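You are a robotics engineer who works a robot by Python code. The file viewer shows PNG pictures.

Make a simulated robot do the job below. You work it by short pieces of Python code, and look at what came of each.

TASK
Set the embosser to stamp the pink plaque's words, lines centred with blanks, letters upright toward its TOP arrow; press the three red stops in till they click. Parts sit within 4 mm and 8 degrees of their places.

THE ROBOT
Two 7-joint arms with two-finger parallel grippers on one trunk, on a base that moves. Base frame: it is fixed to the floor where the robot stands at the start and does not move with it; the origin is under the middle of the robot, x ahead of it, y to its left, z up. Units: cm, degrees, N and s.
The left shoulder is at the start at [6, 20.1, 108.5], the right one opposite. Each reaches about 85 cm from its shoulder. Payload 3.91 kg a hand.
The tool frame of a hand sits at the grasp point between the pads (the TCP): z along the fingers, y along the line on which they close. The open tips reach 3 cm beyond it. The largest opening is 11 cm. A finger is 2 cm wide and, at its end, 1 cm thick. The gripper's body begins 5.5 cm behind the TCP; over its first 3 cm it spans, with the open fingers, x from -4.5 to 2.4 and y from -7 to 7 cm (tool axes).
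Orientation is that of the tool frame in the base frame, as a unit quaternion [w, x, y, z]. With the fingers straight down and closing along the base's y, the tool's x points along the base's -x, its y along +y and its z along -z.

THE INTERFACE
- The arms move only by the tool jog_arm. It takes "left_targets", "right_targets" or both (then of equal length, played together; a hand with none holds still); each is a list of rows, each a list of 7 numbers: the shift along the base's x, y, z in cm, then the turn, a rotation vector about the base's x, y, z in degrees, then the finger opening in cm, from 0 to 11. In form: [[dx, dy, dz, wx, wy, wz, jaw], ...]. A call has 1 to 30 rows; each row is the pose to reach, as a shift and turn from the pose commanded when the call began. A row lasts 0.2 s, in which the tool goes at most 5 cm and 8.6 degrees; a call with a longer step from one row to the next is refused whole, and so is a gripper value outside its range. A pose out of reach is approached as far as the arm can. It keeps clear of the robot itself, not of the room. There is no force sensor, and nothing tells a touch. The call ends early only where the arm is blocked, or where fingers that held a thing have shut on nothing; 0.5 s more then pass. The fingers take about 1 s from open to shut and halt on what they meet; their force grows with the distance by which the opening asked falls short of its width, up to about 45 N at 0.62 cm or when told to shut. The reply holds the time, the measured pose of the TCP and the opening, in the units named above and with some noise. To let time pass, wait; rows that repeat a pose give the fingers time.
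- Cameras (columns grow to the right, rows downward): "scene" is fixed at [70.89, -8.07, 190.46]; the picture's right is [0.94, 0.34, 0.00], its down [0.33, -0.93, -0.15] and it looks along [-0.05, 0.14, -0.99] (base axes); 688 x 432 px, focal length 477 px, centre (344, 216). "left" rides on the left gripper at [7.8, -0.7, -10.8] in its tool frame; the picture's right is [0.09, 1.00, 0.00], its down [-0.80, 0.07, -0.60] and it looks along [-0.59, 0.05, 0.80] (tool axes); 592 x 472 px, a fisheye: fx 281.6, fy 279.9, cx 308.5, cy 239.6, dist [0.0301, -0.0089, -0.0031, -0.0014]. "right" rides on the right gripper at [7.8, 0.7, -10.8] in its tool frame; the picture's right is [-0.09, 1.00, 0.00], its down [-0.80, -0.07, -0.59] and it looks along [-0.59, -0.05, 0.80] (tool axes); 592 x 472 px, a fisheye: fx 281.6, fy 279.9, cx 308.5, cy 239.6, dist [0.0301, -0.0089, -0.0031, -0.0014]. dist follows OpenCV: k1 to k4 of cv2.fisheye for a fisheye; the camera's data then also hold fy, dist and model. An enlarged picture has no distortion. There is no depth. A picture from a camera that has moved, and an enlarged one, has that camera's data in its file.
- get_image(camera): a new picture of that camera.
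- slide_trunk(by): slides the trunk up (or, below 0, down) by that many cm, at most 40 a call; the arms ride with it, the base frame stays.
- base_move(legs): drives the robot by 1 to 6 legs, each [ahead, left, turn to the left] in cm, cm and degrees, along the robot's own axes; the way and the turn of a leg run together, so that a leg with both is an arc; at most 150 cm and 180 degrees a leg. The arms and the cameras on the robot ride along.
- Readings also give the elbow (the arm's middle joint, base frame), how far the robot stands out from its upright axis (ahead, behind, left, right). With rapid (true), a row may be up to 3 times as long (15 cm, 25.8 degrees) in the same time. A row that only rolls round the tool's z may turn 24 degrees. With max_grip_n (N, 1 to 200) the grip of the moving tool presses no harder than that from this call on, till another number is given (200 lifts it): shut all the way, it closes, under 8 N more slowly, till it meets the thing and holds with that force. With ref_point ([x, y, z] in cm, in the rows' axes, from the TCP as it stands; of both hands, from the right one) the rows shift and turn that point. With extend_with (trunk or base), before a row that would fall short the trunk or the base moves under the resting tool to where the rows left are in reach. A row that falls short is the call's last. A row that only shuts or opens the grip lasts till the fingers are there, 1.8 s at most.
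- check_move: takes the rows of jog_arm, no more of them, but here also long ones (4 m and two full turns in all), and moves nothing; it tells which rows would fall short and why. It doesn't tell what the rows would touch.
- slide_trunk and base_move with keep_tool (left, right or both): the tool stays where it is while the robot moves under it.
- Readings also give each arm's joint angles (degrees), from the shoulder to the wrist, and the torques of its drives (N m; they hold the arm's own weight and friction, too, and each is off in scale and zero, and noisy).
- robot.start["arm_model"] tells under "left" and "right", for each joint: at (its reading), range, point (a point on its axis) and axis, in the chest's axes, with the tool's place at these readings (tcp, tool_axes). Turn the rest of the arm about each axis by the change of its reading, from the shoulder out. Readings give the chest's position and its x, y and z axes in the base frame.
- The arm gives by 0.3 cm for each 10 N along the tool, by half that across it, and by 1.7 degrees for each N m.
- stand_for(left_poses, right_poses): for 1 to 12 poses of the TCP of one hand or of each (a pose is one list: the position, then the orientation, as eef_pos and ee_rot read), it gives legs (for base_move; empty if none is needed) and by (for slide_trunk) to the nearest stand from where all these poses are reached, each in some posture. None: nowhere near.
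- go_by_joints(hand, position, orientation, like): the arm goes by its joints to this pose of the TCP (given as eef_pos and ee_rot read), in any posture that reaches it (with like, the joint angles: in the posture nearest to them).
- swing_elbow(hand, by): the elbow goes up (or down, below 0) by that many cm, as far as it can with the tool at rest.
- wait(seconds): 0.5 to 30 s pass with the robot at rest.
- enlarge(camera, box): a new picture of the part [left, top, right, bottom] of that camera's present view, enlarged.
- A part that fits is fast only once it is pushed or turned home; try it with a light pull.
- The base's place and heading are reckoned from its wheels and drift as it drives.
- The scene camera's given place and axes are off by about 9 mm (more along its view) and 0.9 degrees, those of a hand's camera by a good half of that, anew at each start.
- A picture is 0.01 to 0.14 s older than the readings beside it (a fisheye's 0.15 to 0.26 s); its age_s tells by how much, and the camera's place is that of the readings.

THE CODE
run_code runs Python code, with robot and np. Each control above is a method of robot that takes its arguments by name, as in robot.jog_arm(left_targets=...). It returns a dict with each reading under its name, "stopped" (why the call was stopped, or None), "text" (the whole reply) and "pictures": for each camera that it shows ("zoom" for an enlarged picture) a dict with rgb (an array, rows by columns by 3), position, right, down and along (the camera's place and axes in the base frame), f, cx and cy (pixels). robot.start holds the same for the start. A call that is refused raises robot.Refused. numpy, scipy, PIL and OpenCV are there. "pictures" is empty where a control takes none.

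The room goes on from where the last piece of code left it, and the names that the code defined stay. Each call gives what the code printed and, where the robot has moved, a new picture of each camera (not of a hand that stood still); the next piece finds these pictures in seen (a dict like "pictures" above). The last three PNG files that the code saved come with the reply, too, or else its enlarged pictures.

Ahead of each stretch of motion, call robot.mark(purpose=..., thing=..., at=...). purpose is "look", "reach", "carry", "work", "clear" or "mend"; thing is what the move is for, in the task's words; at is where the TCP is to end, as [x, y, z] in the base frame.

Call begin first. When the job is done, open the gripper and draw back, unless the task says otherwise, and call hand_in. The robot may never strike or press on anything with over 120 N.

Request:
begin()

```text
The code runs in /workdir/runs/start0.
time: 0.0
left_eef_pos: [38.94, 21.49, 107.04]
left_ee_rot: [-0.001, 0.0, 1.0, -0.001]
left_finger_gap: 11.0
left_joint angles: [-8.9, 10.0, 0.1, 108.6, -21.7, 66.3, 18.7]
left_joint torques: [-4.12, -6.81, 2.47, -6.15, 0.03, -0.02, 0.01]
left_elbow: [12.05, 30.74, 140.3]
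right_eef_pos: [35.82, -11.68, 113.47]
right_ee_rot: [-0.001, 0.0, 1.0, 0.0]
right_finger_gap: 10.99
right_joint angles: [-20.7, 9.2, 9.5, 104.2, -19.2, 77.9, 36.2]
right_joint torques: [-2.26, -6.36, 3.21, -5.76, -0.01, -0.01, -0.01]
right_elbow: [11.02, -29.87, 140.3]
trunk travel left (down, up): [-52.9, 6.1]
robot x, y, heading: [-0.41, 0.25, -0.1]
stands out: [43.9, 28.7, 37.5, 37.1]
chest position: [0.1, 0.08, 108.56]
chest axes: [[1.0, 0.0, -0.0013], [0.0, 1.0, -0.0002], [0.0013, 0.0002, 1.0]]
at 0 s; pictures: scene, right, left
```

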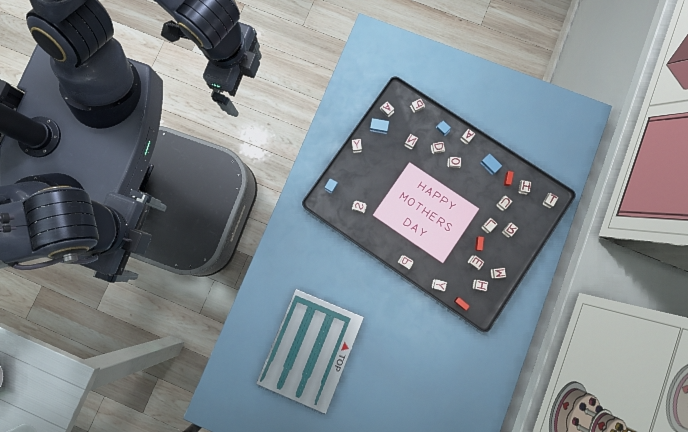

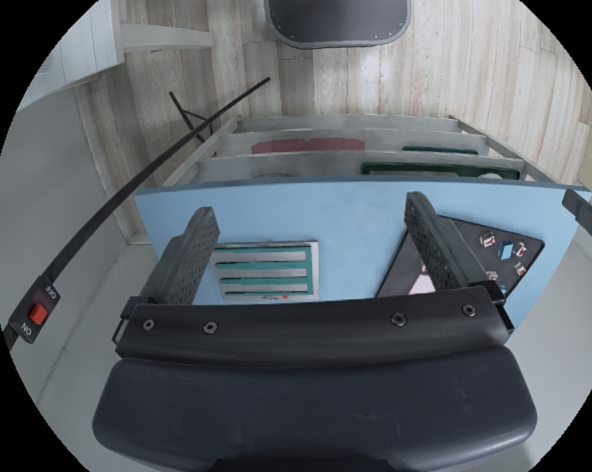

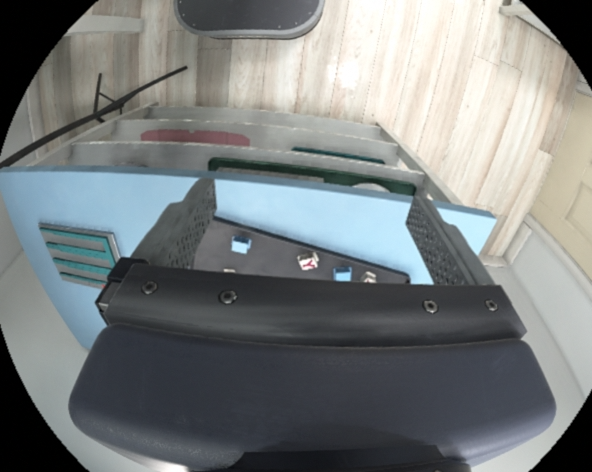

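```python
from PIL import Image
import cv2
print(robot.start.keys())
print({k:v for k,v in robot.start['pictures']['scene'].items() if k!='rgb'})
print(robot.start['arm_model'])
r=robot.enlarge(camera='scene',box=[245,280,375,425])
print({k:v for k,v in r['pictures']['zoom'].items() if k!='rgb'}, r['pictures']['zoom']['rgb'].shape)
Z0=r['pictures']['zoom']
r=robot.enlarge(camera='scene',box=[300,70,460,230]); Z1=r['pictures']['zoom']
r=robot.enlarge(camera='scene',box=[420,140,590,330]); Z2=r['pictures']['zoom']
```

```text
dict_keys(['stopped', 'text', 'time', 'left_eef_pos', 'left_ee_rot', 'left_finger_gap', 'left_joint angles', 'left_joint torques', 'left_elbow', 'right_eef_pos', 'right_ee_rot', 'right_finger_gap', 'right_joint angles', 'right_joint torques', 'right_elbow', 'trunk travel left (down, up)', 'robot x, y, heading', 'stands out', 'chest position', 'chest axes', 'pictures', 'arm_model'])
{'position': array([ 70.89,  -8.07, 190.46]), 'right': array([0.9421, 0.3354, 0.    ]), 'down': array([ 0.3315, -0.9311, -0.1524]), 'along': array([-0.0511,  0.1436, -0.9883]), 'f': 476.8, 'cx': 344.0, 'cy': 216.0, 'age_s': 0.055}
{'left': {'at': [-8.94, 10.01, 0.1, 108.57, -21.73, 66.27, 18.72], 'range': [[-129.0, 129.0], [-84.0, 118.0], [-147.0, 147.0], [2.0, 152.0], [-164.0, 164.0], [-115.0, 115.0], [-172.0, 172.0]], 'point': [[5.88, 14.61, -15.09], [5.86, 20.12, 0.03], [7.59, 23.29, 9.51], [11.62, 30.67, 31.62], [20.29, 27.74, 27.62], [38.7, 21.51, 19.11], [38.71, 21.51, 12.11]], 'axis': [[-0.0012, 0.3427, 0.9394], [0.1559, 0.928, -0.3384], [-0.1706, -0.3121, -0.9346], [0.1575, 0.9277, -0.3386], [-0.8677, 0.2937, 0.401], [0.3209, 0.9471, 0.0007], [-0.0017, -0.0002, 1.0]], 'slides': [False, False, False, False, False, False, False], 'tcp': [38.73, 21.51, -1.39], 'tool_axes':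 [[-1.0, -0.0001, -0.0017], [-0.0001, 1.0, 0.0002], [0.0017, 0.0002, -1.0]]}, 'right': {'at': [-20.71, 9.17, 9.55, 104.16, -19.18, 77.94, 36.16], 'range': [[-129.0, 129.0], [-84.0, 118.0], [-147.0, 147.0], [2.0, 152.0], [-164.0, 164.0], [-115.0, 115.0], [-172.0, 172.0]], 'point': [[5.88, -14.64, -15.09], [5.86, -20.16, 0.03], [7.36, -23.06, 9.63], [10.86, -29.82, 32.03], [18.74, -24.06, 29.96], [35.5, -11.81, 25.55], [35.51, -11.81, 18.55]], 'axis': [[0.0012, 0.3431, -0.9393], [-0.354, 0.8786, 0.3204], [0.1479, -0.2857, 0.9468], [-0.5023, 0.803, 0.3208], [0.7899, 0.577, -0.2077], [-0.59, 0.8074, -0.0007], [0.0015, 0.0002, -1.0]], 'slides': [False, False, False, False, False, False, False], 'tcp': [35.53, -11.81, 5.05], 'tool_axes': [[-1.0, 0.0001, -0.0015], [0.0001, 1.0, 0.0002], [0.0015, 0.0002, -1.0]]}}
{'position': array([ 70.89,  -8.07, 190.46]), 'right': array([0.9421, 0.3354, 0.    ]), 'down': array([ 0.3315, -0.9311, -0.1524]), 'along': array([-0.0511,  0.1436, -0.9883]), 'f': 1420.5, 'cx': 445.3, 'cy': -190.7, 'age_s': 0.055} (432, 688, 3)
at 0 s; pictures: 002_zoom.png, 003_zoom.png, 004_zoom.png
```

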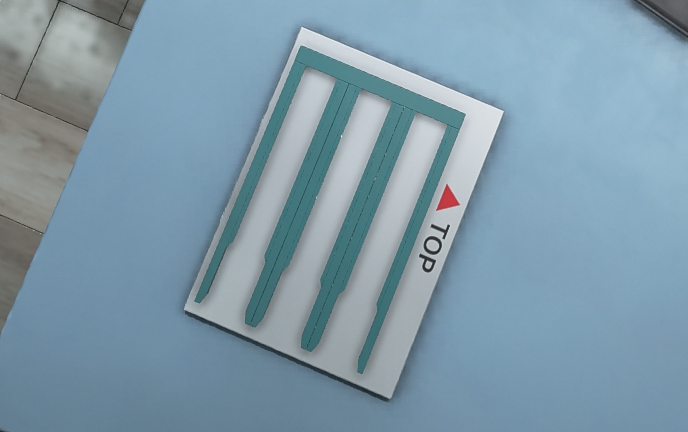

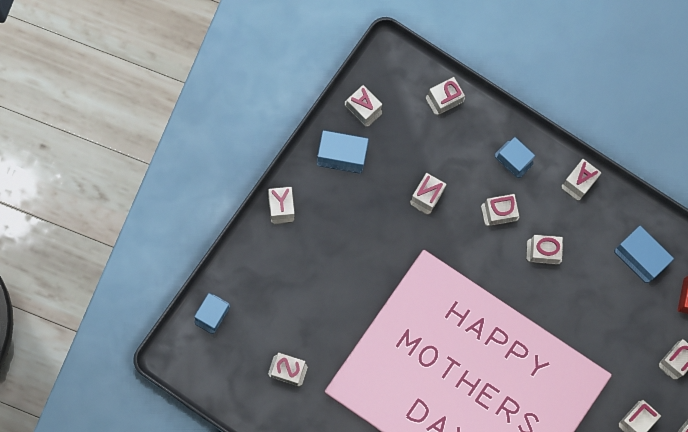

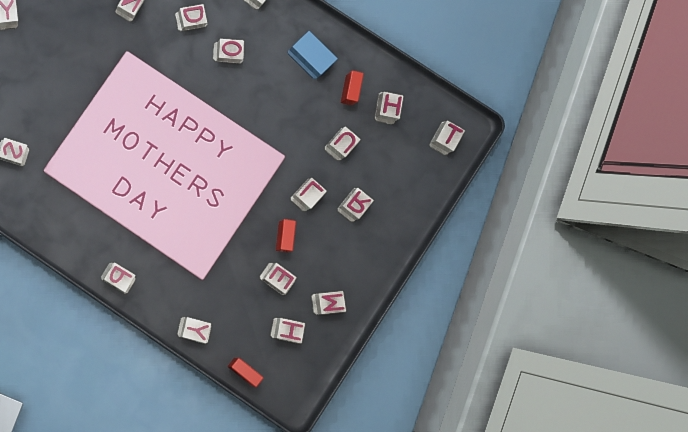

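```python
def zoom(box,cam='scene'):
    r=robot.enlarge(camera=cam,box=[int(v) for v in box]); return r['pictures']['zoom']
Za=zoom([250,345,365,417]); Zb=zoom([260,285,375,357]); Zc=zoom([445,230,560,302])
```

```text
at 0 s; pictures: 005_zoom.png, 006_zoom.png, 007_zoom.png
```

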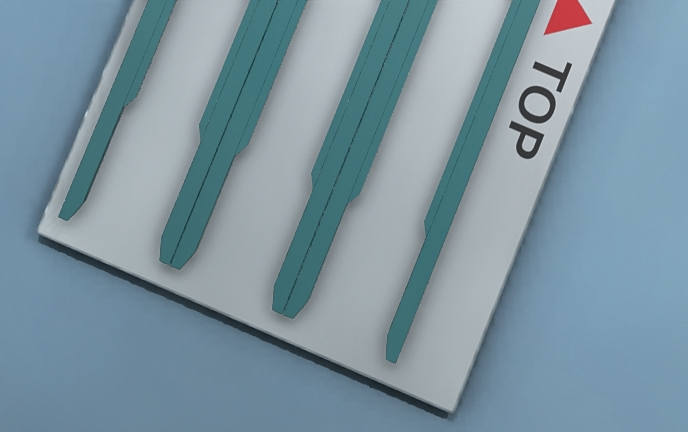

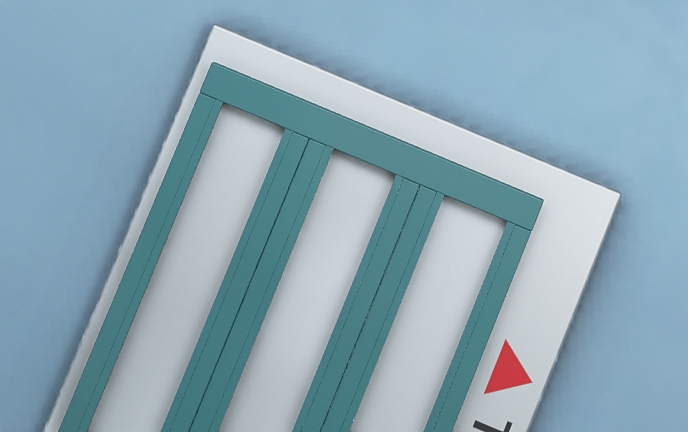

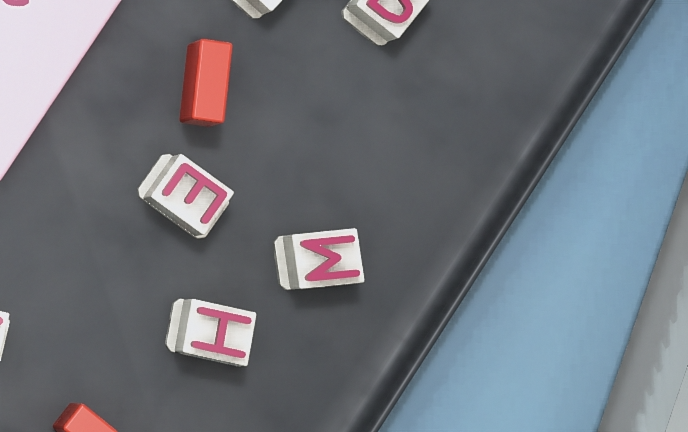

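```python
S0=robot.start['pictures']
for c in ('left','right'):
    print({k:v for k,v in S0[c].items() if k!='rgb'})
Zr=zoom([205,225,335,315],'right'); print({k:v for k,v in Zr.items() if k!='rgb'},Zr['rgb'].shape)
Zl=zoom([30,210,140,300],'left'); print({k:v for k,v in Zl.items() if k!='rgb'})
Zl2=zoom([215,215,385,300],'left')
```

```text
{'position': array([ 31.17,  20.75, 117.73]), 'right': array([-8.87e-02,  9.96e-01,  2.00e-04]), 'down': array([0.8018, 0.0712, 0.5933]), 'along': array([ 0.591 ,  0.0527, -0.805 ]), 'f': 281.6, 'cx': 308.5, 'cy': 239.6, 'fy': 279.9, 'dist': array([ 0.0301, -0.0089, -0.0031, -0.0014]), 'model': 'fisheye', 'age_s': 0.233}
{'position': array([ 27.8 , -10.99, 124.28]), 'right': array([ 0.088 ,  0.9961, -0.0012]), 'down': array([ 0.8028, -0.0701,  0.5921]), 'along': array([ 0.5898, -0.0531, -0.8059]), 'f': 281.6, 'cx': 308.5, 'cy': 239.6, 'fy': 279.9, 'dist': array([ 0.0301, -0.0089, -0.0031, -0.0014]), 'model': 'fisheye', 'age_s': 0.227}
{'position': array([ 27.8 , -10.99, 124.28]), 'right': array([ 0.088 ,  0.9961, -0.0012]), 'down': array([ 0.8028, -0.0701,  0.5921]), 'along': array([ 0.5898, -0.0531, -0.8059]), 'f': 1211.0, 'cx': 475.2, 'cy': 154.7, 'age_s': 0.227} (592, 592, 3)
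{'position': array([ 31.17,  20.75, 117.73]), 'right': array([-8.87e-02,  9.96e-01,  2.00e-04]), 'down': array([0.8018, 0.0712, 0.5933]), 'along': array([ 0.591 ,  0.0527, -0.805 ]), 'f': 710.8, 'cx': 1071.1, 'cy': 235.1, 'age_s': 0.233}
at 0 s; pictures: 008_zoom.png, 009_zoom.png, 010_zoom.png
```

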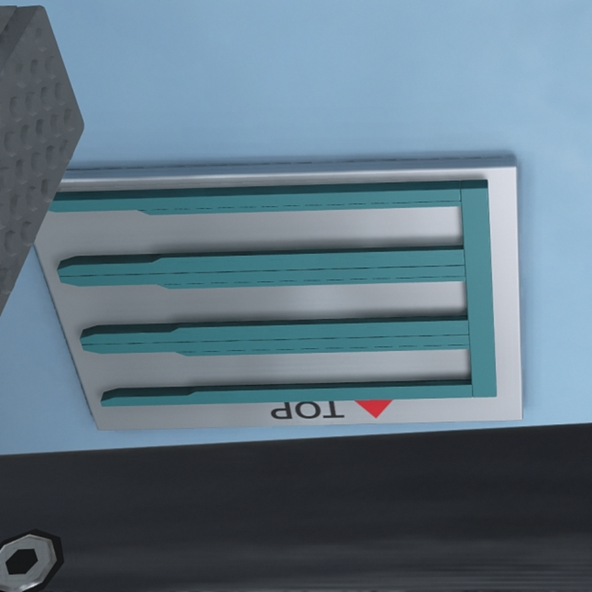

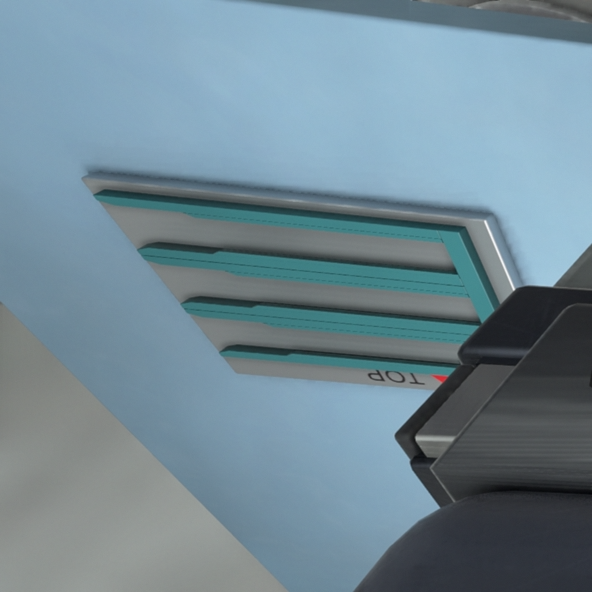

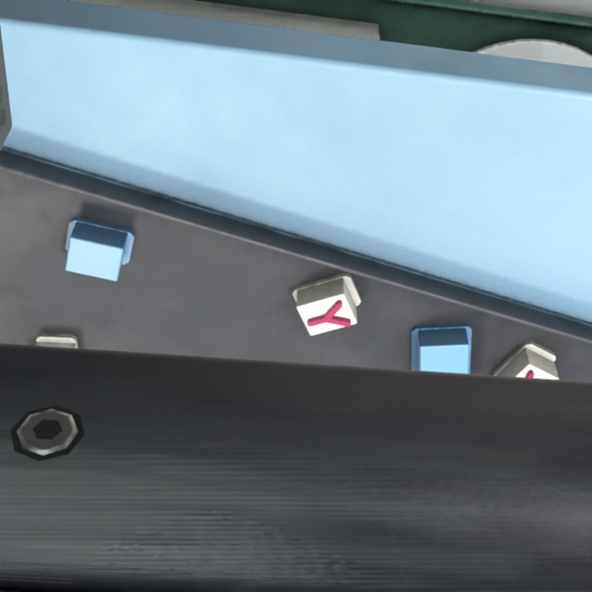

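```python
from scipy.spatial.transform import Rotation as Rot
def ray(c,u,v):
    if c.get('model')=='fisheye':
        K=np.array([[c['f'],0,c['cx']],[0,c['fy'],c['cy']],[0,0,1]])
        p=cv2.fisheye.undistortPoints(np.array([[[u,v]]],float),K,np.array(c['dist'],float))[0,0]
    else: p=((u-c['cx'])/c['f'],(v-c['cy'])/c['f'])
    d=np.array(c['right'])*p[0]+np.array(c['down'])*p[1]+np.array(c['along'])
    return np.array(c['position'],float),d/np.linalg.norm(d)
def onz(c,u,v,z):
    o,d=ray(c,u,v); return o+d*(z-o[2])/d[2]
def proj(c,P):
    P=np.atleast_2d(np.array(P,float))-c['position']
    q=np.stack([P@c['right'],P@c['down'],P@c['along']],1)
    if c.get('model')=='fisheye':
        r=np.hypot(q[:,0],q[:,1]); th=np.arctan2(r,q[:,2]); k=c['dist']
        td=th*(1+k[0]*th**2+k[1]*th**4+k[2]*th**6+k[3]*th**8); s=td/np.maximum(r,1e-9)
        return np.stack([c['cx']+c['f']*q[:,0]*s,c['cy']+c['fy']*q[:,1]*s],1)
    return np.stack([c['cx']+c['f']*q[:,0]/q[:,2],c['cy']+c['f']*q[:,1]/q[:,2]],1)
def tri(obs):
    A=np.zeros((3,3));b=np.zeros(3);R=[]
    for c,u,v in obs:
        o,d=ray(c,u,v);M=np.eye(3)-np.outer(d,d);A+=M;b+=M@o;R.append((o,M))
    p=np.linalg.solve(A,b); return p,[round(float(np.linalg.norm(M@(p-o))),2) for o,M in R]
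np.set_printoptions(precision=2,suppress=True,linewidth=150)
for n,o in dict(pNL=[(Z0,302,27),(Zr,516,166),(Zl,486,220)],pFL=[(Z0,503,111),(Zr,522,419)],pFR=[(Z0,390,398),(Zr,100,430),(Zl,235,373)],pNR=[(Z0,184,310),(Zl,82,178)],
   tNL=[(Z0,301,46),(Zr,488,188),(Zl,460,233)],tFL=[(Z0,465,115),(Zr,496,396)]).items():
    print(n,*tri(o), tri(o[1:]) if len(o)>2 else '')
```

```text
pNL [ 59.95 -12.17  81.78] [0.89, 0.25, 0.87] (array([ 58.8 , -12.04,  82.87]), [0.04, 0.04])
pFL [ 77.07 -12.66  80.88] [0.24, 0.24] 
pFR [ 75.22 -35.01  82.07] [1.0, 0.38, 0.99] (array([ 73.24, -33.98,  83.48]), [0.09, 0.09])
pNR [ 58.9  -34.23  82.18] [0.97, 0.97] 
tNL [ 60.47 -13.45  82.54] [0.85, 0.24, 0.83] (array([ 59.35, -13.28,  83.58]), [0.03, 0.03])
tFL [ 74.44 -13.86  81.57] [0.23, 0.23]
at 0 s; pictures: none, as the robot has not moved
```

```python
def rect(c,x0,x1,y0,y1,z,s):
    # top view: up=+x, left=+y
    H=int(round((x1-x0)*s));W=int(round((y1-y0)*s))
    jj,ii=np.meshgrid(np.arange(W),np.arange(H))
    P=np.stack([x1-ii/s,y1-jj/s,np.full(ii.shape,z)],-1).reshape(-1,3)
    uv=proj(c,P).reshape(H,W,2).astype(np.float32)
    im=cv2.remap(np.ascontiguousarray(c['rgb']),uv[...,0],uv[...,1],cv2.INTER_CUBIC)
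    h,w=c['rgb'].shape[:2]
    m=(uv[...,0]>2)&(uv[...,0]<w-3)&(uv[...,1]>2)&(uv[...,1]<h-3)
    return im,m
def mosaic(cs,*a):
    out=None
    for c in cs:
        im,m=rect(c,*a)
        if out is None: out=np.zeros_like(im)
        out[m]=im[m]
    return out
def grid(im,x0,x1,y0,y1,s,step=5,col=(255,255,0)):
    im=im.copy()
    for x in np.arange(np.ceil(x0/step)*step,x1+1e-6,step):
        i=int(round((x1-x)*s)); cv2.line(im,(0,i),(12,i),col,1); cv2.putText(im,'%g'%x,(14,i+4),0,0.4,col,1)
        for y in np.arange(np.ceil(y0/step)*step,y1+1e-6,step):
            cv2.circle(im,(int(round((y1-y)*s)),i),1,col,-1)
    for y in np.arange(np.ceil(y0/step)*step,y1+1e-6,step):
        j=int(round((y1-y)*s)); cv2.line(im,(j,0),(j,10),col,1); cv2.putText(im,'%g'%y,(j-10,22),0,0.4,col,1)
    return im
def save(im,n): Image.fromarray(im).save(n)
SZ=[]
for v in range(70,330,62):
    for u in range(295,580,100):
        SZ.append(zoom([u,v,u+115,v+72]))
im=mosaic([S0['scene']]+SZ,55,116,-12,46,83.5,20)
save(grid(im,55,116,-12,46,20),'tray.png')
im=mosaic([S0['scene']],0,130,-60,80,81.5,7)
save(grid(im,0,130,-60,80,7,10),'all.png')
im=mosaic([S0['scene']],-60,130,-90,130,0,4.5)
save(grid(im,-60,130,-90,130,4.5,10),'floor.png')
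```

```text
at 0 s; pictures: tray.png, all.png, floor.png
```

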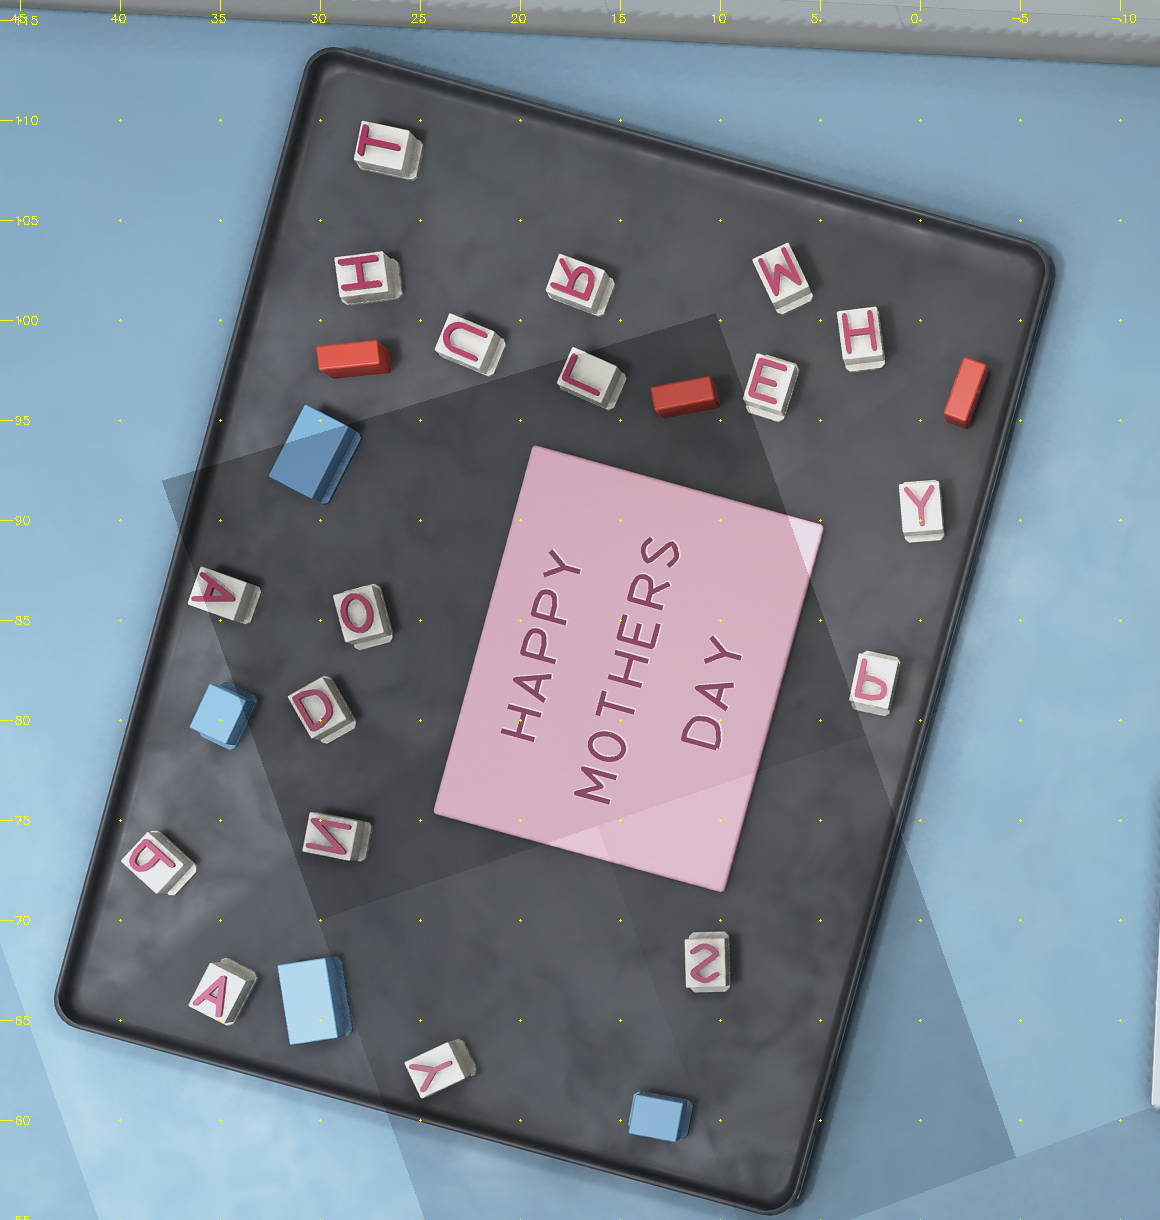

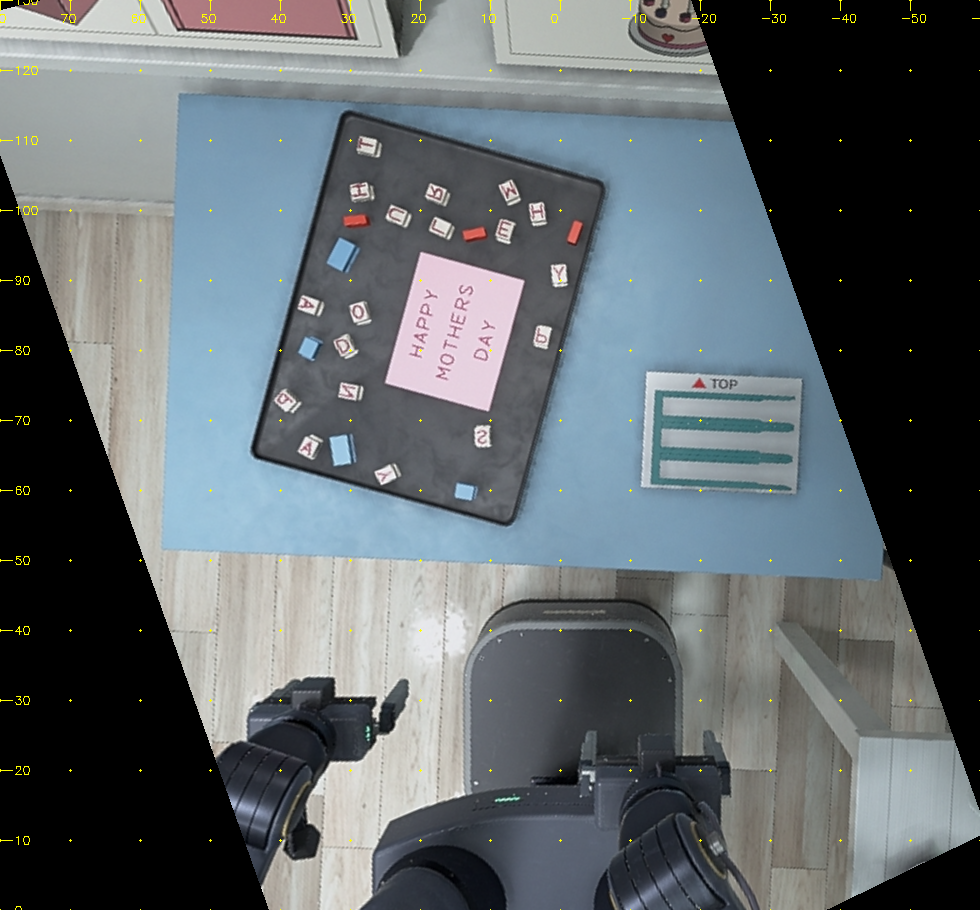

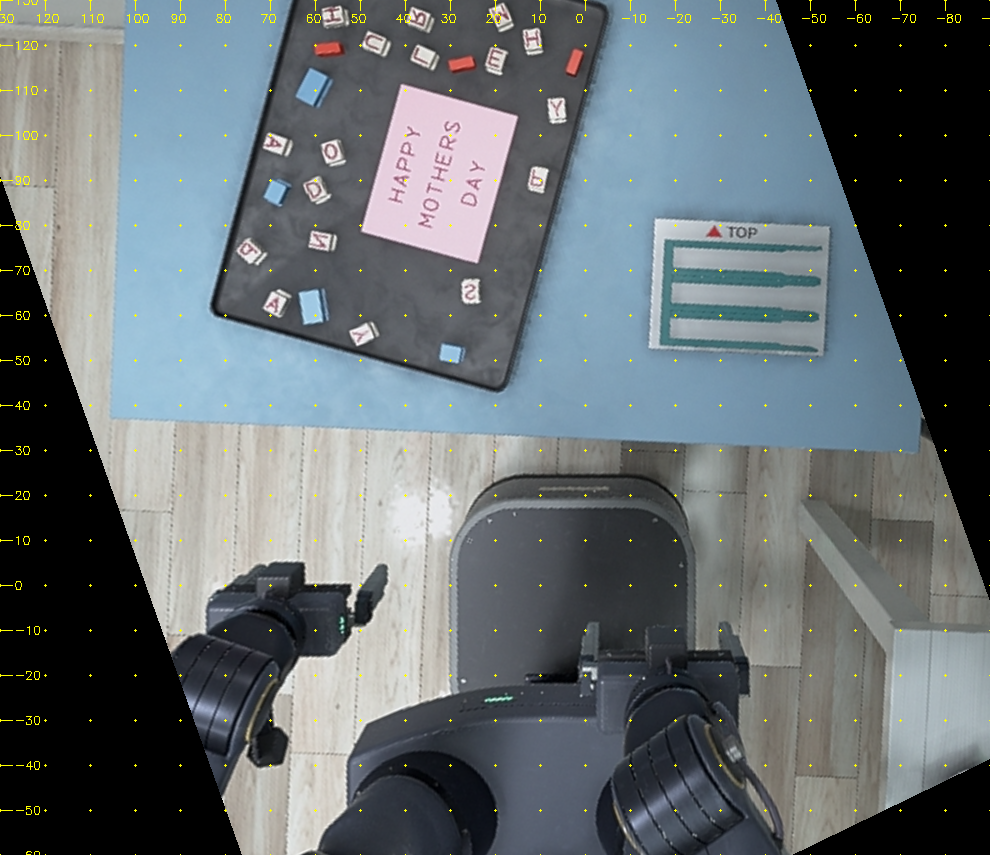

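```python
import time
def Rtool(yaw,lean=0):
    # yaw: azimuth of the tool's +x (camera side); lean about the closing axis (+: fingers point away from the camera side)
    a=np.radians(yaw); x=np.array([np.cos(a),np.sin(a),0]); z=np.array([0,0,-1.]); y=np.cross(z,x)
    return Rot.from_matrix(np.stack([x,y,z],1))*Rot.from_euler('y',-lean,degrees=True)
def q_of(R): q=R.as_quat(); return [q[3],q[0],q[1],q[2]]
def R_of(q): return Rot.from_quat([q[1],q[2],q[3],q[0]])
def pose(p,yaw,lean=0): return [float(v) for v in list(p)+q_of(Rtool(yaw,lean))]
for name,ps in dict(T=[pose([107,27,86],175)],M=[pose([101,7,86],110)],
   all=[pose([101,7,86],110),pose([106,27,86],175,20),pose([59,13,86],175),pose([65,35,86],60),pose([61,-32,86],-90),pose([71,-32,86],-90),pose([61,-15,86],-90)]).items():
    try: print(name,robot.stand_for(left_poses=ps)['text'])
    except Exception as e: print(name,e)
Zs=zoom([220,0,480,200],'right')
Zs2=zoom([130,0,430,200],'left')
Zs3=zoom([90,100,330,300],'scene')
```

```text
T legs: [[82.5, 90.0, 0.0], [0.0, 0.0, -90.0]]
by: 0.0
M legs: None
by: None
all legs: None
by: None
at 0 s; pictures: scene, 029_zoom.png, 030_zoom.png, 031_zoom.png
```

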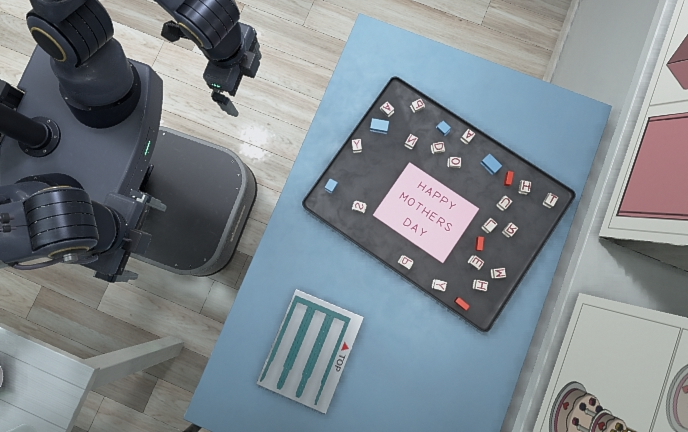

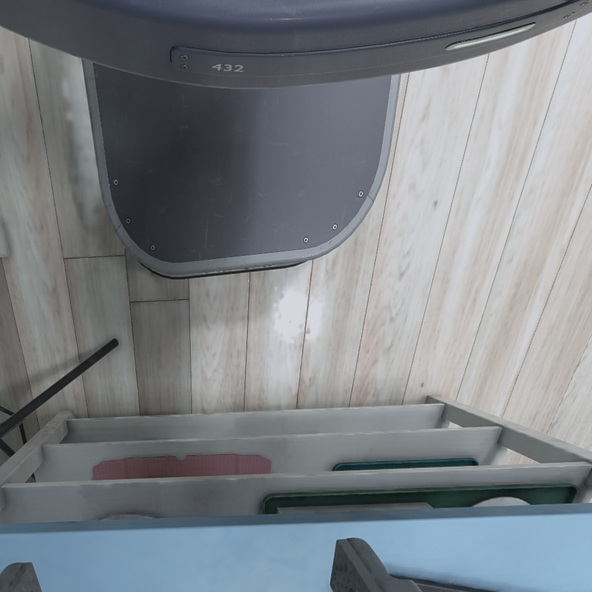

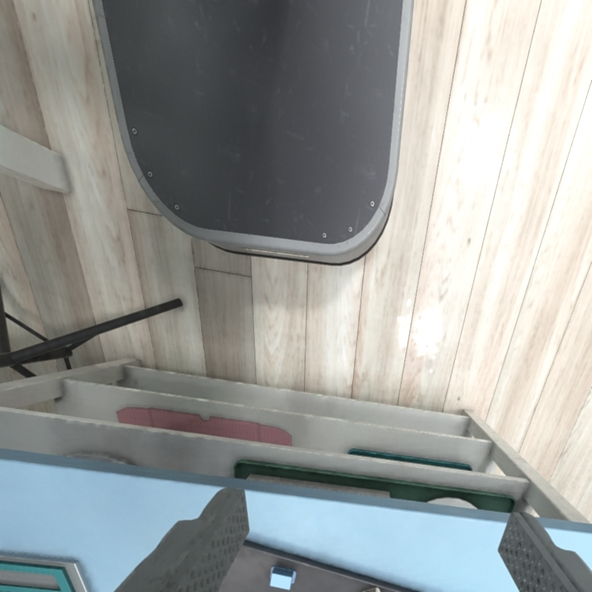

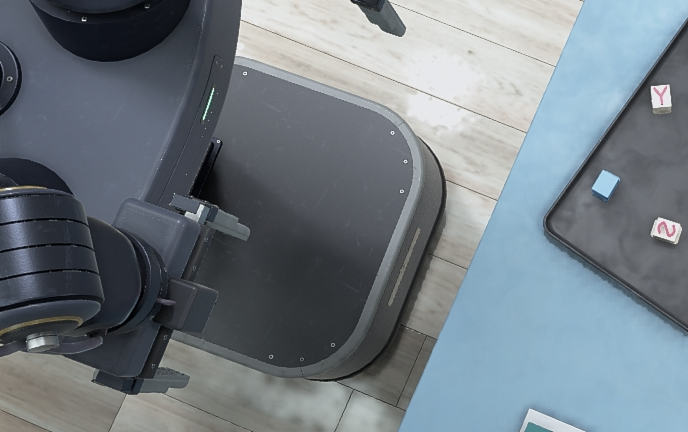

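```python
for n,o in dict(screwL=[(Zs,306,240),(Zs2,324,235),(Zs3,402,191)],screwL3=[(Zs,360,194),(Zs2,372,204),(Zs3,392,133)],screwR=[(Zs,153,247),(Zs2,177,207),(Zs3,333,345)],screwR3=[(Zs,116,182),(Zs2,134,131),(Zs3,271,356)],
  lampfoot=[(Zs,116,342),(Zs2,180,302)],legL=[(Zs,428,396),(Zs2,464,410)],legR=[(Zs,70,411),(Zs2,136,359)],shelfL=[(Zs,445,405),(Zs2,468,417)],shelf2L=[(Zs,503,428),(Zs2,492,442)],shelfR=[(Zs,67,420),(Zs2,124,366)],shelf2R=[(Zs,42,445),(Zs2,64,379)]).items():
    print(n,*tri(o), tri(o[:2]) if len(o)>2 else '')
print('table edge',[onz(Zs,u,v,82.3) for u,v in [(0,533),(300,523),(590,514)]],[onz(Zs2,u,v,82.3) for u,v in [(0,459),(300,495),(590,532)]])
print('side table foot',onz(Zs2,70,192,0))
for z in (28,):
    a=mosaic([Zs],-10,60,-50,50,z,8); b=mosaic([Zs2],-10,60,-50,50,z,8)
    save(np.vstack([grid(a,-10,60,-50,50,8),grid(b,-10,60,-50,50,8)]),'base.png')
```

```text
screwL [21.18 11.96 22.56] [0.82, 1.2, 1.63] (array([20.85, 11.26, 26.21]), [0.21, 0.21])
screwL3 [15.91 20.82 22.1 ] [0.83, 1.11, 1.49] (array([15.82, 19.86, 25.75]), [0.27, 0.27])
screwR [ 19.92 -15.56  23.24] [0.98, 1.07, 1.82] (array([ 19.4 , -15.51,  25.82]), [0.24, 0.24])
screwR3 [ 11.35 -20.48  24.27] [1.07, 0.96, 1.91] (array([ 10.82, -20.55,  25.94]), [0.24, 0.24])
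lampfoot [ 34.04 -27.74   2.92] [0.37, 0.37] 
legL [53.15 51.41  1.42] [0.45, 0.45] 
legR [ 48.03 -42.51   3.26] [0.34, 0.34] 
shelfL [52.73 49.72 13.66] [0.17, 0.17] 
shelf2L [53.05 50.44 35.28] [0.08, 0.08] 
shelfR [ 48.71 -41.7   11.17] [0.36, 0.36] 
shelf2R [ 48.76 -42.05  33.28] [0.17, 0.17] 
table edge [array([ 45.94, -32.44,  82.3 ]), array([47.61, -0.15, 82.3 ]), array([49.25, 30.14, 82.3 ])] [array([ 46.59, -14.93,  82.3 ]), array([47.82, 14.79, 82.3 ]), array([49.45, 47.53, 82.3 ])]
side table foot [ 16.08 -49.6    0.  ]
at 0 s; pictures: base.png
```

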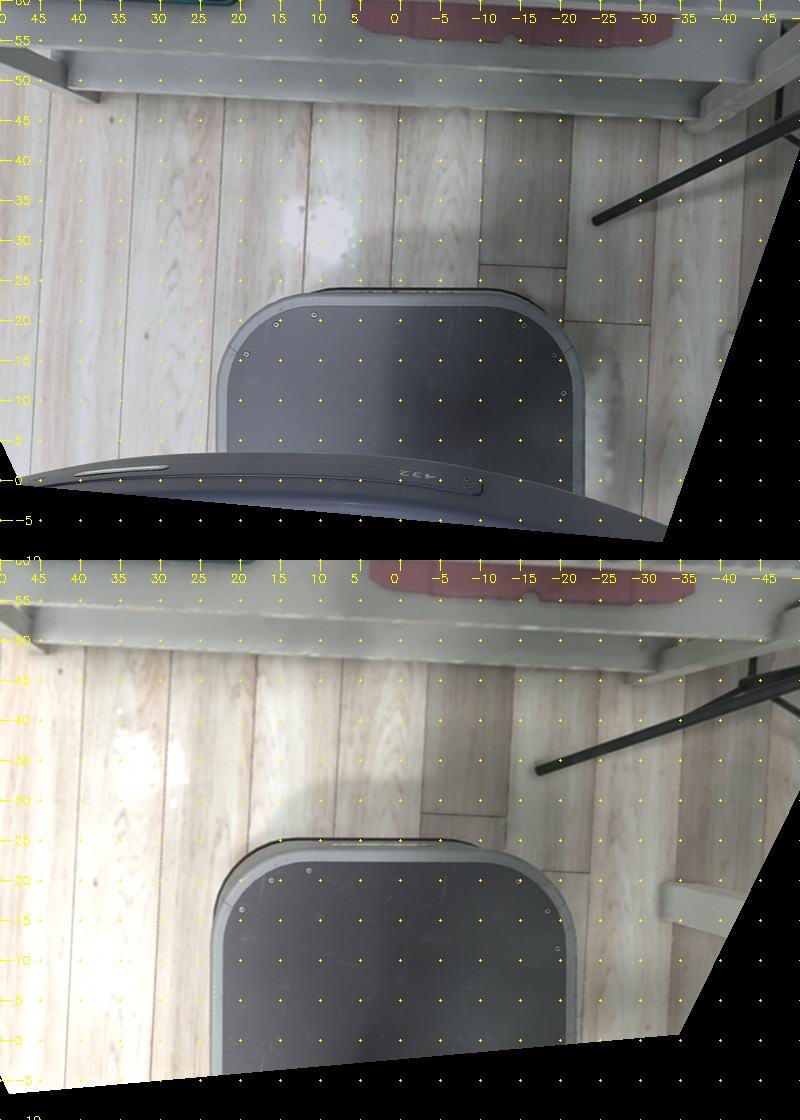

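```python
AM=robot.start['arm_model']['left']
JR=np.array(AM['range']);JA=np.array(AM['at']);JP=np.array(AM['point']);JX=np.array(AM['axis'])
TA=np.array(AM['tool_axes']).T
def fk(q,full=False):
    R=np.eye(3);t=np.zeros(3);pts=[];axs=[]
    for i in range(7):
        pts.append(R@JP[i]+t);axs.append(R@JX[i])
        Ri=cv2.Rodrigues(JX[i]/np.linalg.norm(JX[i])*np.radians(q[i]-JA[i]))[0]
        t=R@(JP[i]-Ri@JP[i])+t;R=R@Ri
    p=R@np.array(AM['tcp'])+t;Rt=R@TA
    return (p,Rt,np.array(pts),np.array(axs)) if full else (p,Rt)
def ik(p,R,q0,it=80):
    q=np.array(q0,float)
    for k in range(it):
        pp,RR,pts,ax=fk(q,True)
        e=np.r_[p-pp,20*cv2.Rodrigues(R@RR.T)[0].ravel()]
        J=np.vstack([np.cross(ax,pp-pts).T,20*ax.T])
        Jp=J.T@np.linalg.inv(J@J.T+0.5*np.eye(6))
        g=np.zeros(7); g[:3]=np.cross(ax[:3],pts[3]-pts[:3])[:,2]*0.01*(k<it-15)
        dq=Jp@e+(np.eye(7)-Jp@J)@g
        dq*=min(1,0.25/max(1e-9,np.abs(dq).max()))
        q=q+np.degrees(dq); q[:6]=np.clip(q[:6],JR[:6,0]+2,JR[:6,1]-2); q[6]=(q[6]+180)%360-180
    return q,np.linalg.norm(e)
PCS=dict(T=(108.75,26.95,82),H1=(102.35,27.95,94),st1=(98.3,28.6,95),R=(102.15,17.3,-108),M=(102.6,6.95,-157),H2=(99.45,3.05,4),E=(97,7.6,170),st2=(96.45,11.9,100),st3=(96.45,-2.4,-18),Y1=(90.75,0,3),P1=(82.05,2.3,171),S=(67.85,10.7,1),b1a=(60.15,13.3,82),Y2=(62.3,24.4,116),b2a=(65.85,30.6,99),A1=(66.25,35.3,-29),P2=(73.15,38.45,51),b1b=(80.25,35.15,-25),D=(80.5,30.25,-149),O=(85.4,28.15,14),A2=(86.5,35.2,-107),b2b=(93.4,30.5,62))
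def evalstand(cx,cy,h,zc=108.5,side=-90):
    Rb=Rot.from_euler('z',h,degrees=True).as_matrix();o=np.array([cx,cy,zc])
    print('shoulder',o+Rb@JP[1])
    T=dict(PCS);T.update(l1=(72,-32,-2),l3=(63,-32,-2),l3e=(63,-27,-2),mid=(68,0,-2))
    for n,(x,y,a) in T.items():
        p=Rb.T@(np.array([x-1.7,y,86.5])-o);R=Rb.T@Rtool(a+side).as_matrix()
        q0=JA.copy();q0[0]=np.degrees(np.arctan2(p[1]-20,p[0]-6))*0.8
        q,e=ik(p,R,q0);print(n,q.round(0),round(e,2), 'elbow',(o+Rb@fk(q,True)[2][3]).round(0))
evalstand(20,2,-62)
for n,o in dict(led=[(Zs,490,39),(Zs3,209,103)]).items(): print(n,tri(o))
a=zoom([470,255,520,295]);b=zoom([335,190,385,225]);c=zoom([420,115,480,150])
```

```text
shoulder [ 40.52   6.27 108.53]
T [ 84.  88. -17.   4.  15. 113. 163.] 32.41 elbow [70. 18. 98.]
H1 [ 80.  62.  -8.  21.   5.  78. 163.] 0.0 elbow [ 72.  17. 114.]
st1 [ 81.  51.  -5.  44.   2.  66. 162.] 0.0 elbow [ 70.  18. 120.]
R [ 69.  53.  -6.  41.  -1.  67. -28.] 0.0 elbow [ 72.  12. 119.]
M [ 58.  53.  -9.  43.  -2.  66. -67.] 0.0 elbow [ 72.   7. 120.]
H2 [ 51.  48. -14.  56.   0.  59.  97.] 0.0 elbow [ 71.   5. 123.]
E [  57.   43.  -10.   65.   -3.   54. -100.] 0.0 elbow [ 70.   8. 125.]
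st2 [  64.   42.   -6.   66.   -4.   54. -173.] 0.0 elbow [ 70.  10. 125.]
st3 [ 43.  46. -17.  65.  -0.  55.  81.] 0.0 elbow [ 70.   2. 125.]
Y1 [ 41.  38. -19.  82.  -0.  45. 100.] 0.0 elbow [ 67.   3. 129.]
P1 [ 44.  27. -14. 104.  -9.  33. -86.] 0.0 elbow [ 64.   6. 133.]
S [ 55.  14. -18. 133.  -8.  15.  89.] 0.0 elbow [ 58.  10. 137.]
b1a [ 65.  10. -19. 146.   9.   5. 141.] 0.0 elbow [ 56.  12. 138.]
Y2 [ 98.  13.  -7. 131.  23.  18. 143.] 0.0 elbow [ 56.  16. 137.]
b2a [109.  19.   0. 117.  14.  26. 130.] 0.0 elbow [ 57.  19. 135.]
A1 [124.  23.  13. 109.   5.  30.   6.] 0.0 elbow [ 56.  23. 134.]
P2 [114.  29.   7.  93.   5.  39.  91.] 0.0 elbow [ 59.  23. 131.]
b1b [103.  31.   4.  85.   1.  43.  27.] 0.0 elbow [ 62.  22. 130.]
D [ 99.  28.   6.  92.  -3.  40. -89.] 0.0 elbow [ 62.  20. 131.]
O [87. 32. -3. 84.  2. 44. 76.] 0.0 elbow [ 64.  18. 129.]
A2 [ 98.  38.   4.  71.  -1.  51. -50.] 0.0 elbow [ 64.  22. 127.]
b2b [ 86.  43.  -3.  59.   2.  58. 126.] 0.0 elbow [ 68.  19. 124.]
l1 [ -6.  51. -26.  84.  -0.  44. 140.] 0.0 elbow [ 57. -15. 129.]
l3 [-17.  50. -27.  96.  -0.  37. 150.] 0.0 elbow [ 52. -15. 132.]
l3e [-17.  45. -29. 106.  -1.  32. 147.] 0.0 elbow [ 53. -13. 134.]
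mid [ 21.  20. -29. 132. -14.  16. 115.] 0.0 elbow [ 59.   4. 137.]
led (array([17.53,  7.28, 85.36]), [0.44, 0.44])
at 0 s; pictures: 033_zoom.png, 034_zoom.png, 035_zoom.png
```

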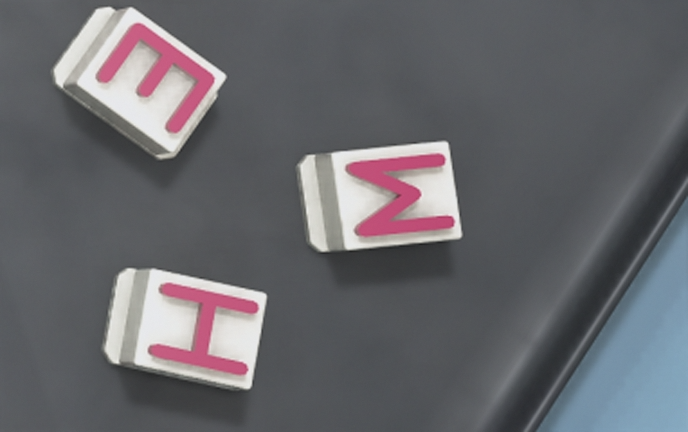

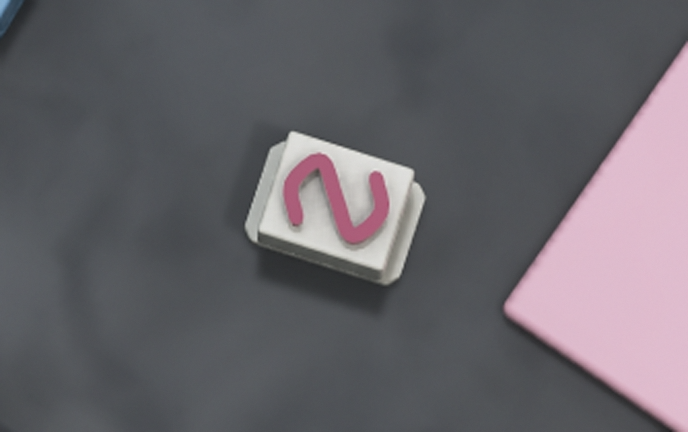

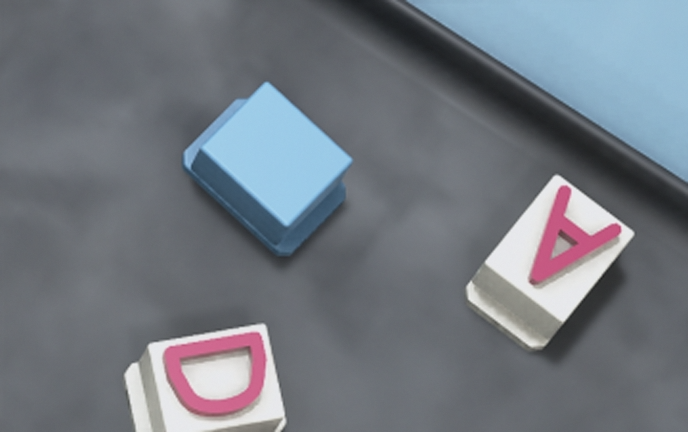

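```python
def plane(c,a,b):
    o,d1=ray(c,*a);_,d2=ray(c,*b);n=np.cross(d1,d2);return o,n/np.linalg.norm(n)
o,n=plane(S0['left'],(186,68),(20,154))
for uv in [(268,79),(200,127),(100,215),(55,280)]:
    oo,d=ray(S0['right'],*uv);print(oo+d*((o-oo)@n)/(d@n))
Zc1=zoom([20,30,200,150]);Zc2=zoom([20,120,200,240])
im=mosaic([Zc2,Zc1],-15,35,-30,35,90,14)
save(grid(im,-15,35,-30,35,14),'chest.png')
print([onz(Zs,u,v,80) for u,v in [(0,28),(100,65),(250,87),(400,73),(570,20)]])
```

```text
[ 34.35 -29.88  -8.57]
[ 42.11 -43.8   45.76]
[ 48.08 -55.93  82.85]
[ 49.06 -54.14 101.46]
[array([ 12.44, -21.47,  80.  ]), array([ 14.5 , -15.35,  80.  ]), array([16.33, -5.39, 80.  ]), array([16.61,  4.63, 80.  ]), array([15.36, 14.99, 80.  ])]
at 0 s; pictures: chest.png
```

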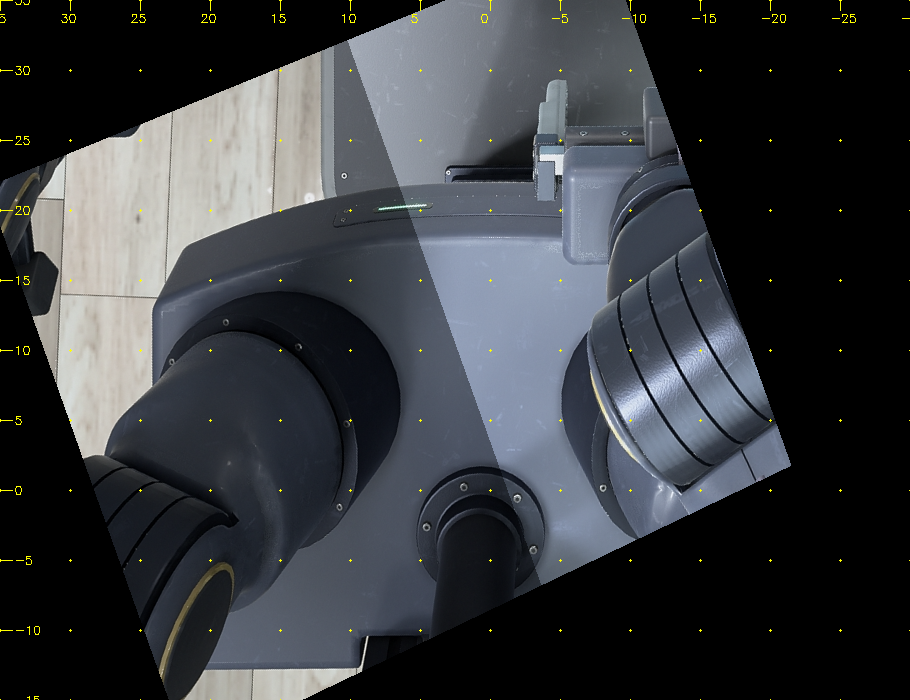

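```python
EZ=[zoom([250,345,365,417]),zoom([260,285,375,357]),zoom([255,315,370,387])]
robot.mark(purpose='reach',thing='letters and blanks on the tray',at=[55.3,-20.3,107])
r=robot.base_move(legs=[[14.3,13.2,-62]]);print(r['text'])
```

```text
time: 3.2
left_eef_pos: [55.65, -20.1, 107.12]
left_ee_rot: [-0.001, 0.51, 0.86, 0.001]
left_finger_gap: 11.0
left_joint angles: [-9.0, 10.0, 0.1, 108.5, -21.7, 66.4, 18.7]
left_joint torques: [-3.72, -6.29, 2.5, -6.55, 0.05, -0.08, -0.05]
left_elbow: [50.64, 8.01, 139.88]
right_eef_pos: [24.86, -33.27, 113.36]
right_ee_rot: [0.0, 0.509, 0.861, 0.0]
right_finger_gap: 10.99
right_joint angles: [-20.7, 9.1, 9.5, 104.2, -19.2, 78.0, 36.1]
right_joint torques: [-2.19, -5.74, 3.1, -6.11, -0.06, 0.0, -0.04]
right_elbow: [-2.79, -20.44, 140.65]
trunk travel left (down, up): [-52.9, 6.1]
robot x, y, heading: [18.28, 3.46, -61.2]
stands out: [43.8, 28.7, 37.5, 37.1]
chest position: [18.11, 3.72, 108.59]
chest axes: [[0.48, -0.8773, -0.0012], [0.8773, 0.48, -0.0002], [0.0007, -0.001, 1.0]]
at 3 s; pictures: scene, right, left, 038_zoom.png, 039_zoom.png, 040_zoom.png
```

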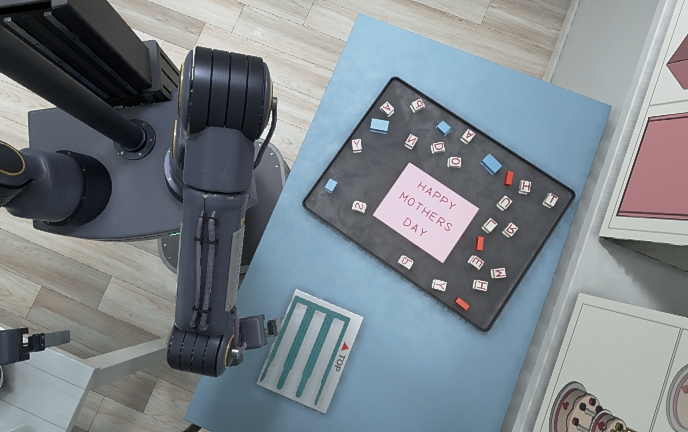

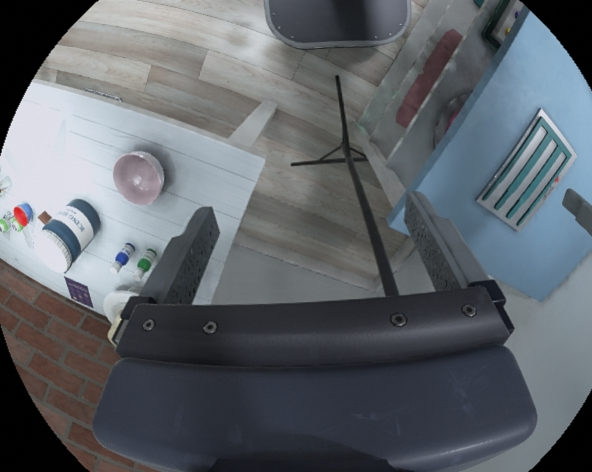

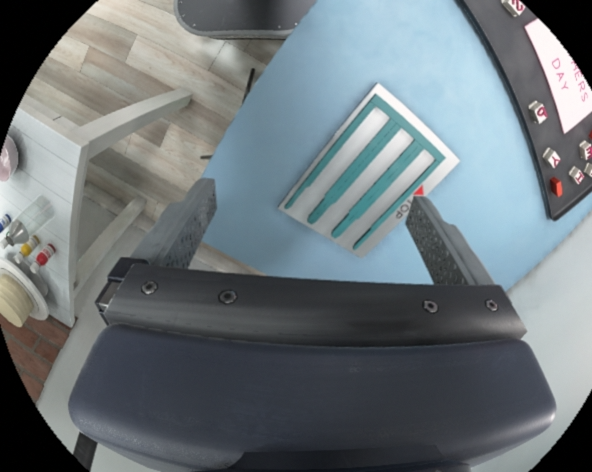

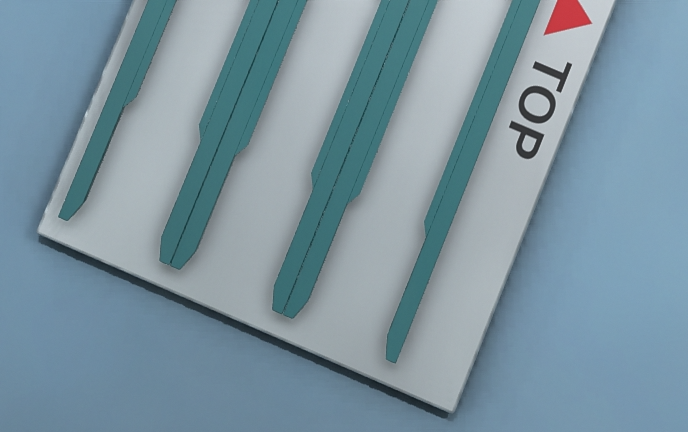

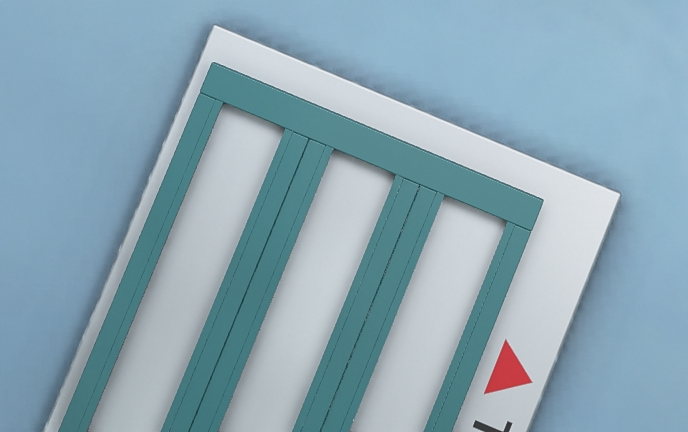

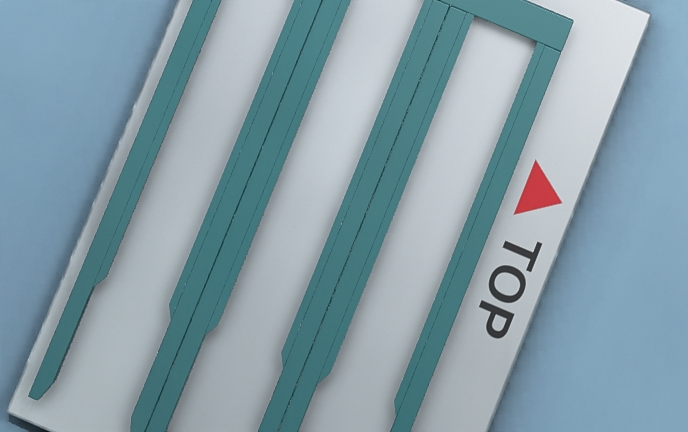

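```python
for i in range(5):
    r=robot.get_image(camera='left');c=r['pictures']['left']
    print(r.get('time'),r.get('left_eef_pos'),r.get('left_ee_rot'),c['position'],c['along'].tolist(),c['right'].tolist(),r.get('chest position'),r.get('left_joint angles'))
print(r['text'])
A1=zoom([270,75,470,265],'left');A2=zoom([275,160,385,262],'left');A3=zoom([355,78,465,185],'left')
r=robot.enlarge(camera='right',box=[470,100,590,240]);print(r.keys());A4=r['pictures']['zoom']
print(A1['position'],A2['position'],A1['f'],A2['f'])
save(A1['rgb'],'a.png');save(A2['rgb'],'b.png');save(A4['rgb'],'c.png')
```

```text
None None None [ 51.31 -13.66 117.74] [0.3293, -0.4947, -0.8043] [0.8324, 0.5542, -0.0001] None None
None None None [ 51.31 -13.66 117.74] [0.3293, -0.4947, -0.8043] [0.8324, 0.5542, -0.0001] None None
None None None [ 51.31 -13.66 117.74] [0.3293, -0.4947, -0.8043] [0.8324, 0.5542, -0.0001] None None
None None None [ 51.31 -13.66 117.74] [0.3293, -0.4947, -0.8043] [0.8324, 0.5542, -0.0001] None None
None None None [ 51.31 -13.66 117.74] [0.3293, -0.4947, -0.8043] [0.8324, 0.5542, -0.0001] None None
taken
dict_keys(['stopped', 'text', '1.87 times; it has an f, cx and cy of its own', 'pictures'])
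[ 51.31 -13.66 117.74] [ 51.31 -13.66 117.74] 667.2 1451.0
at 3 s; pictures: a.png, b.png, c.png
```

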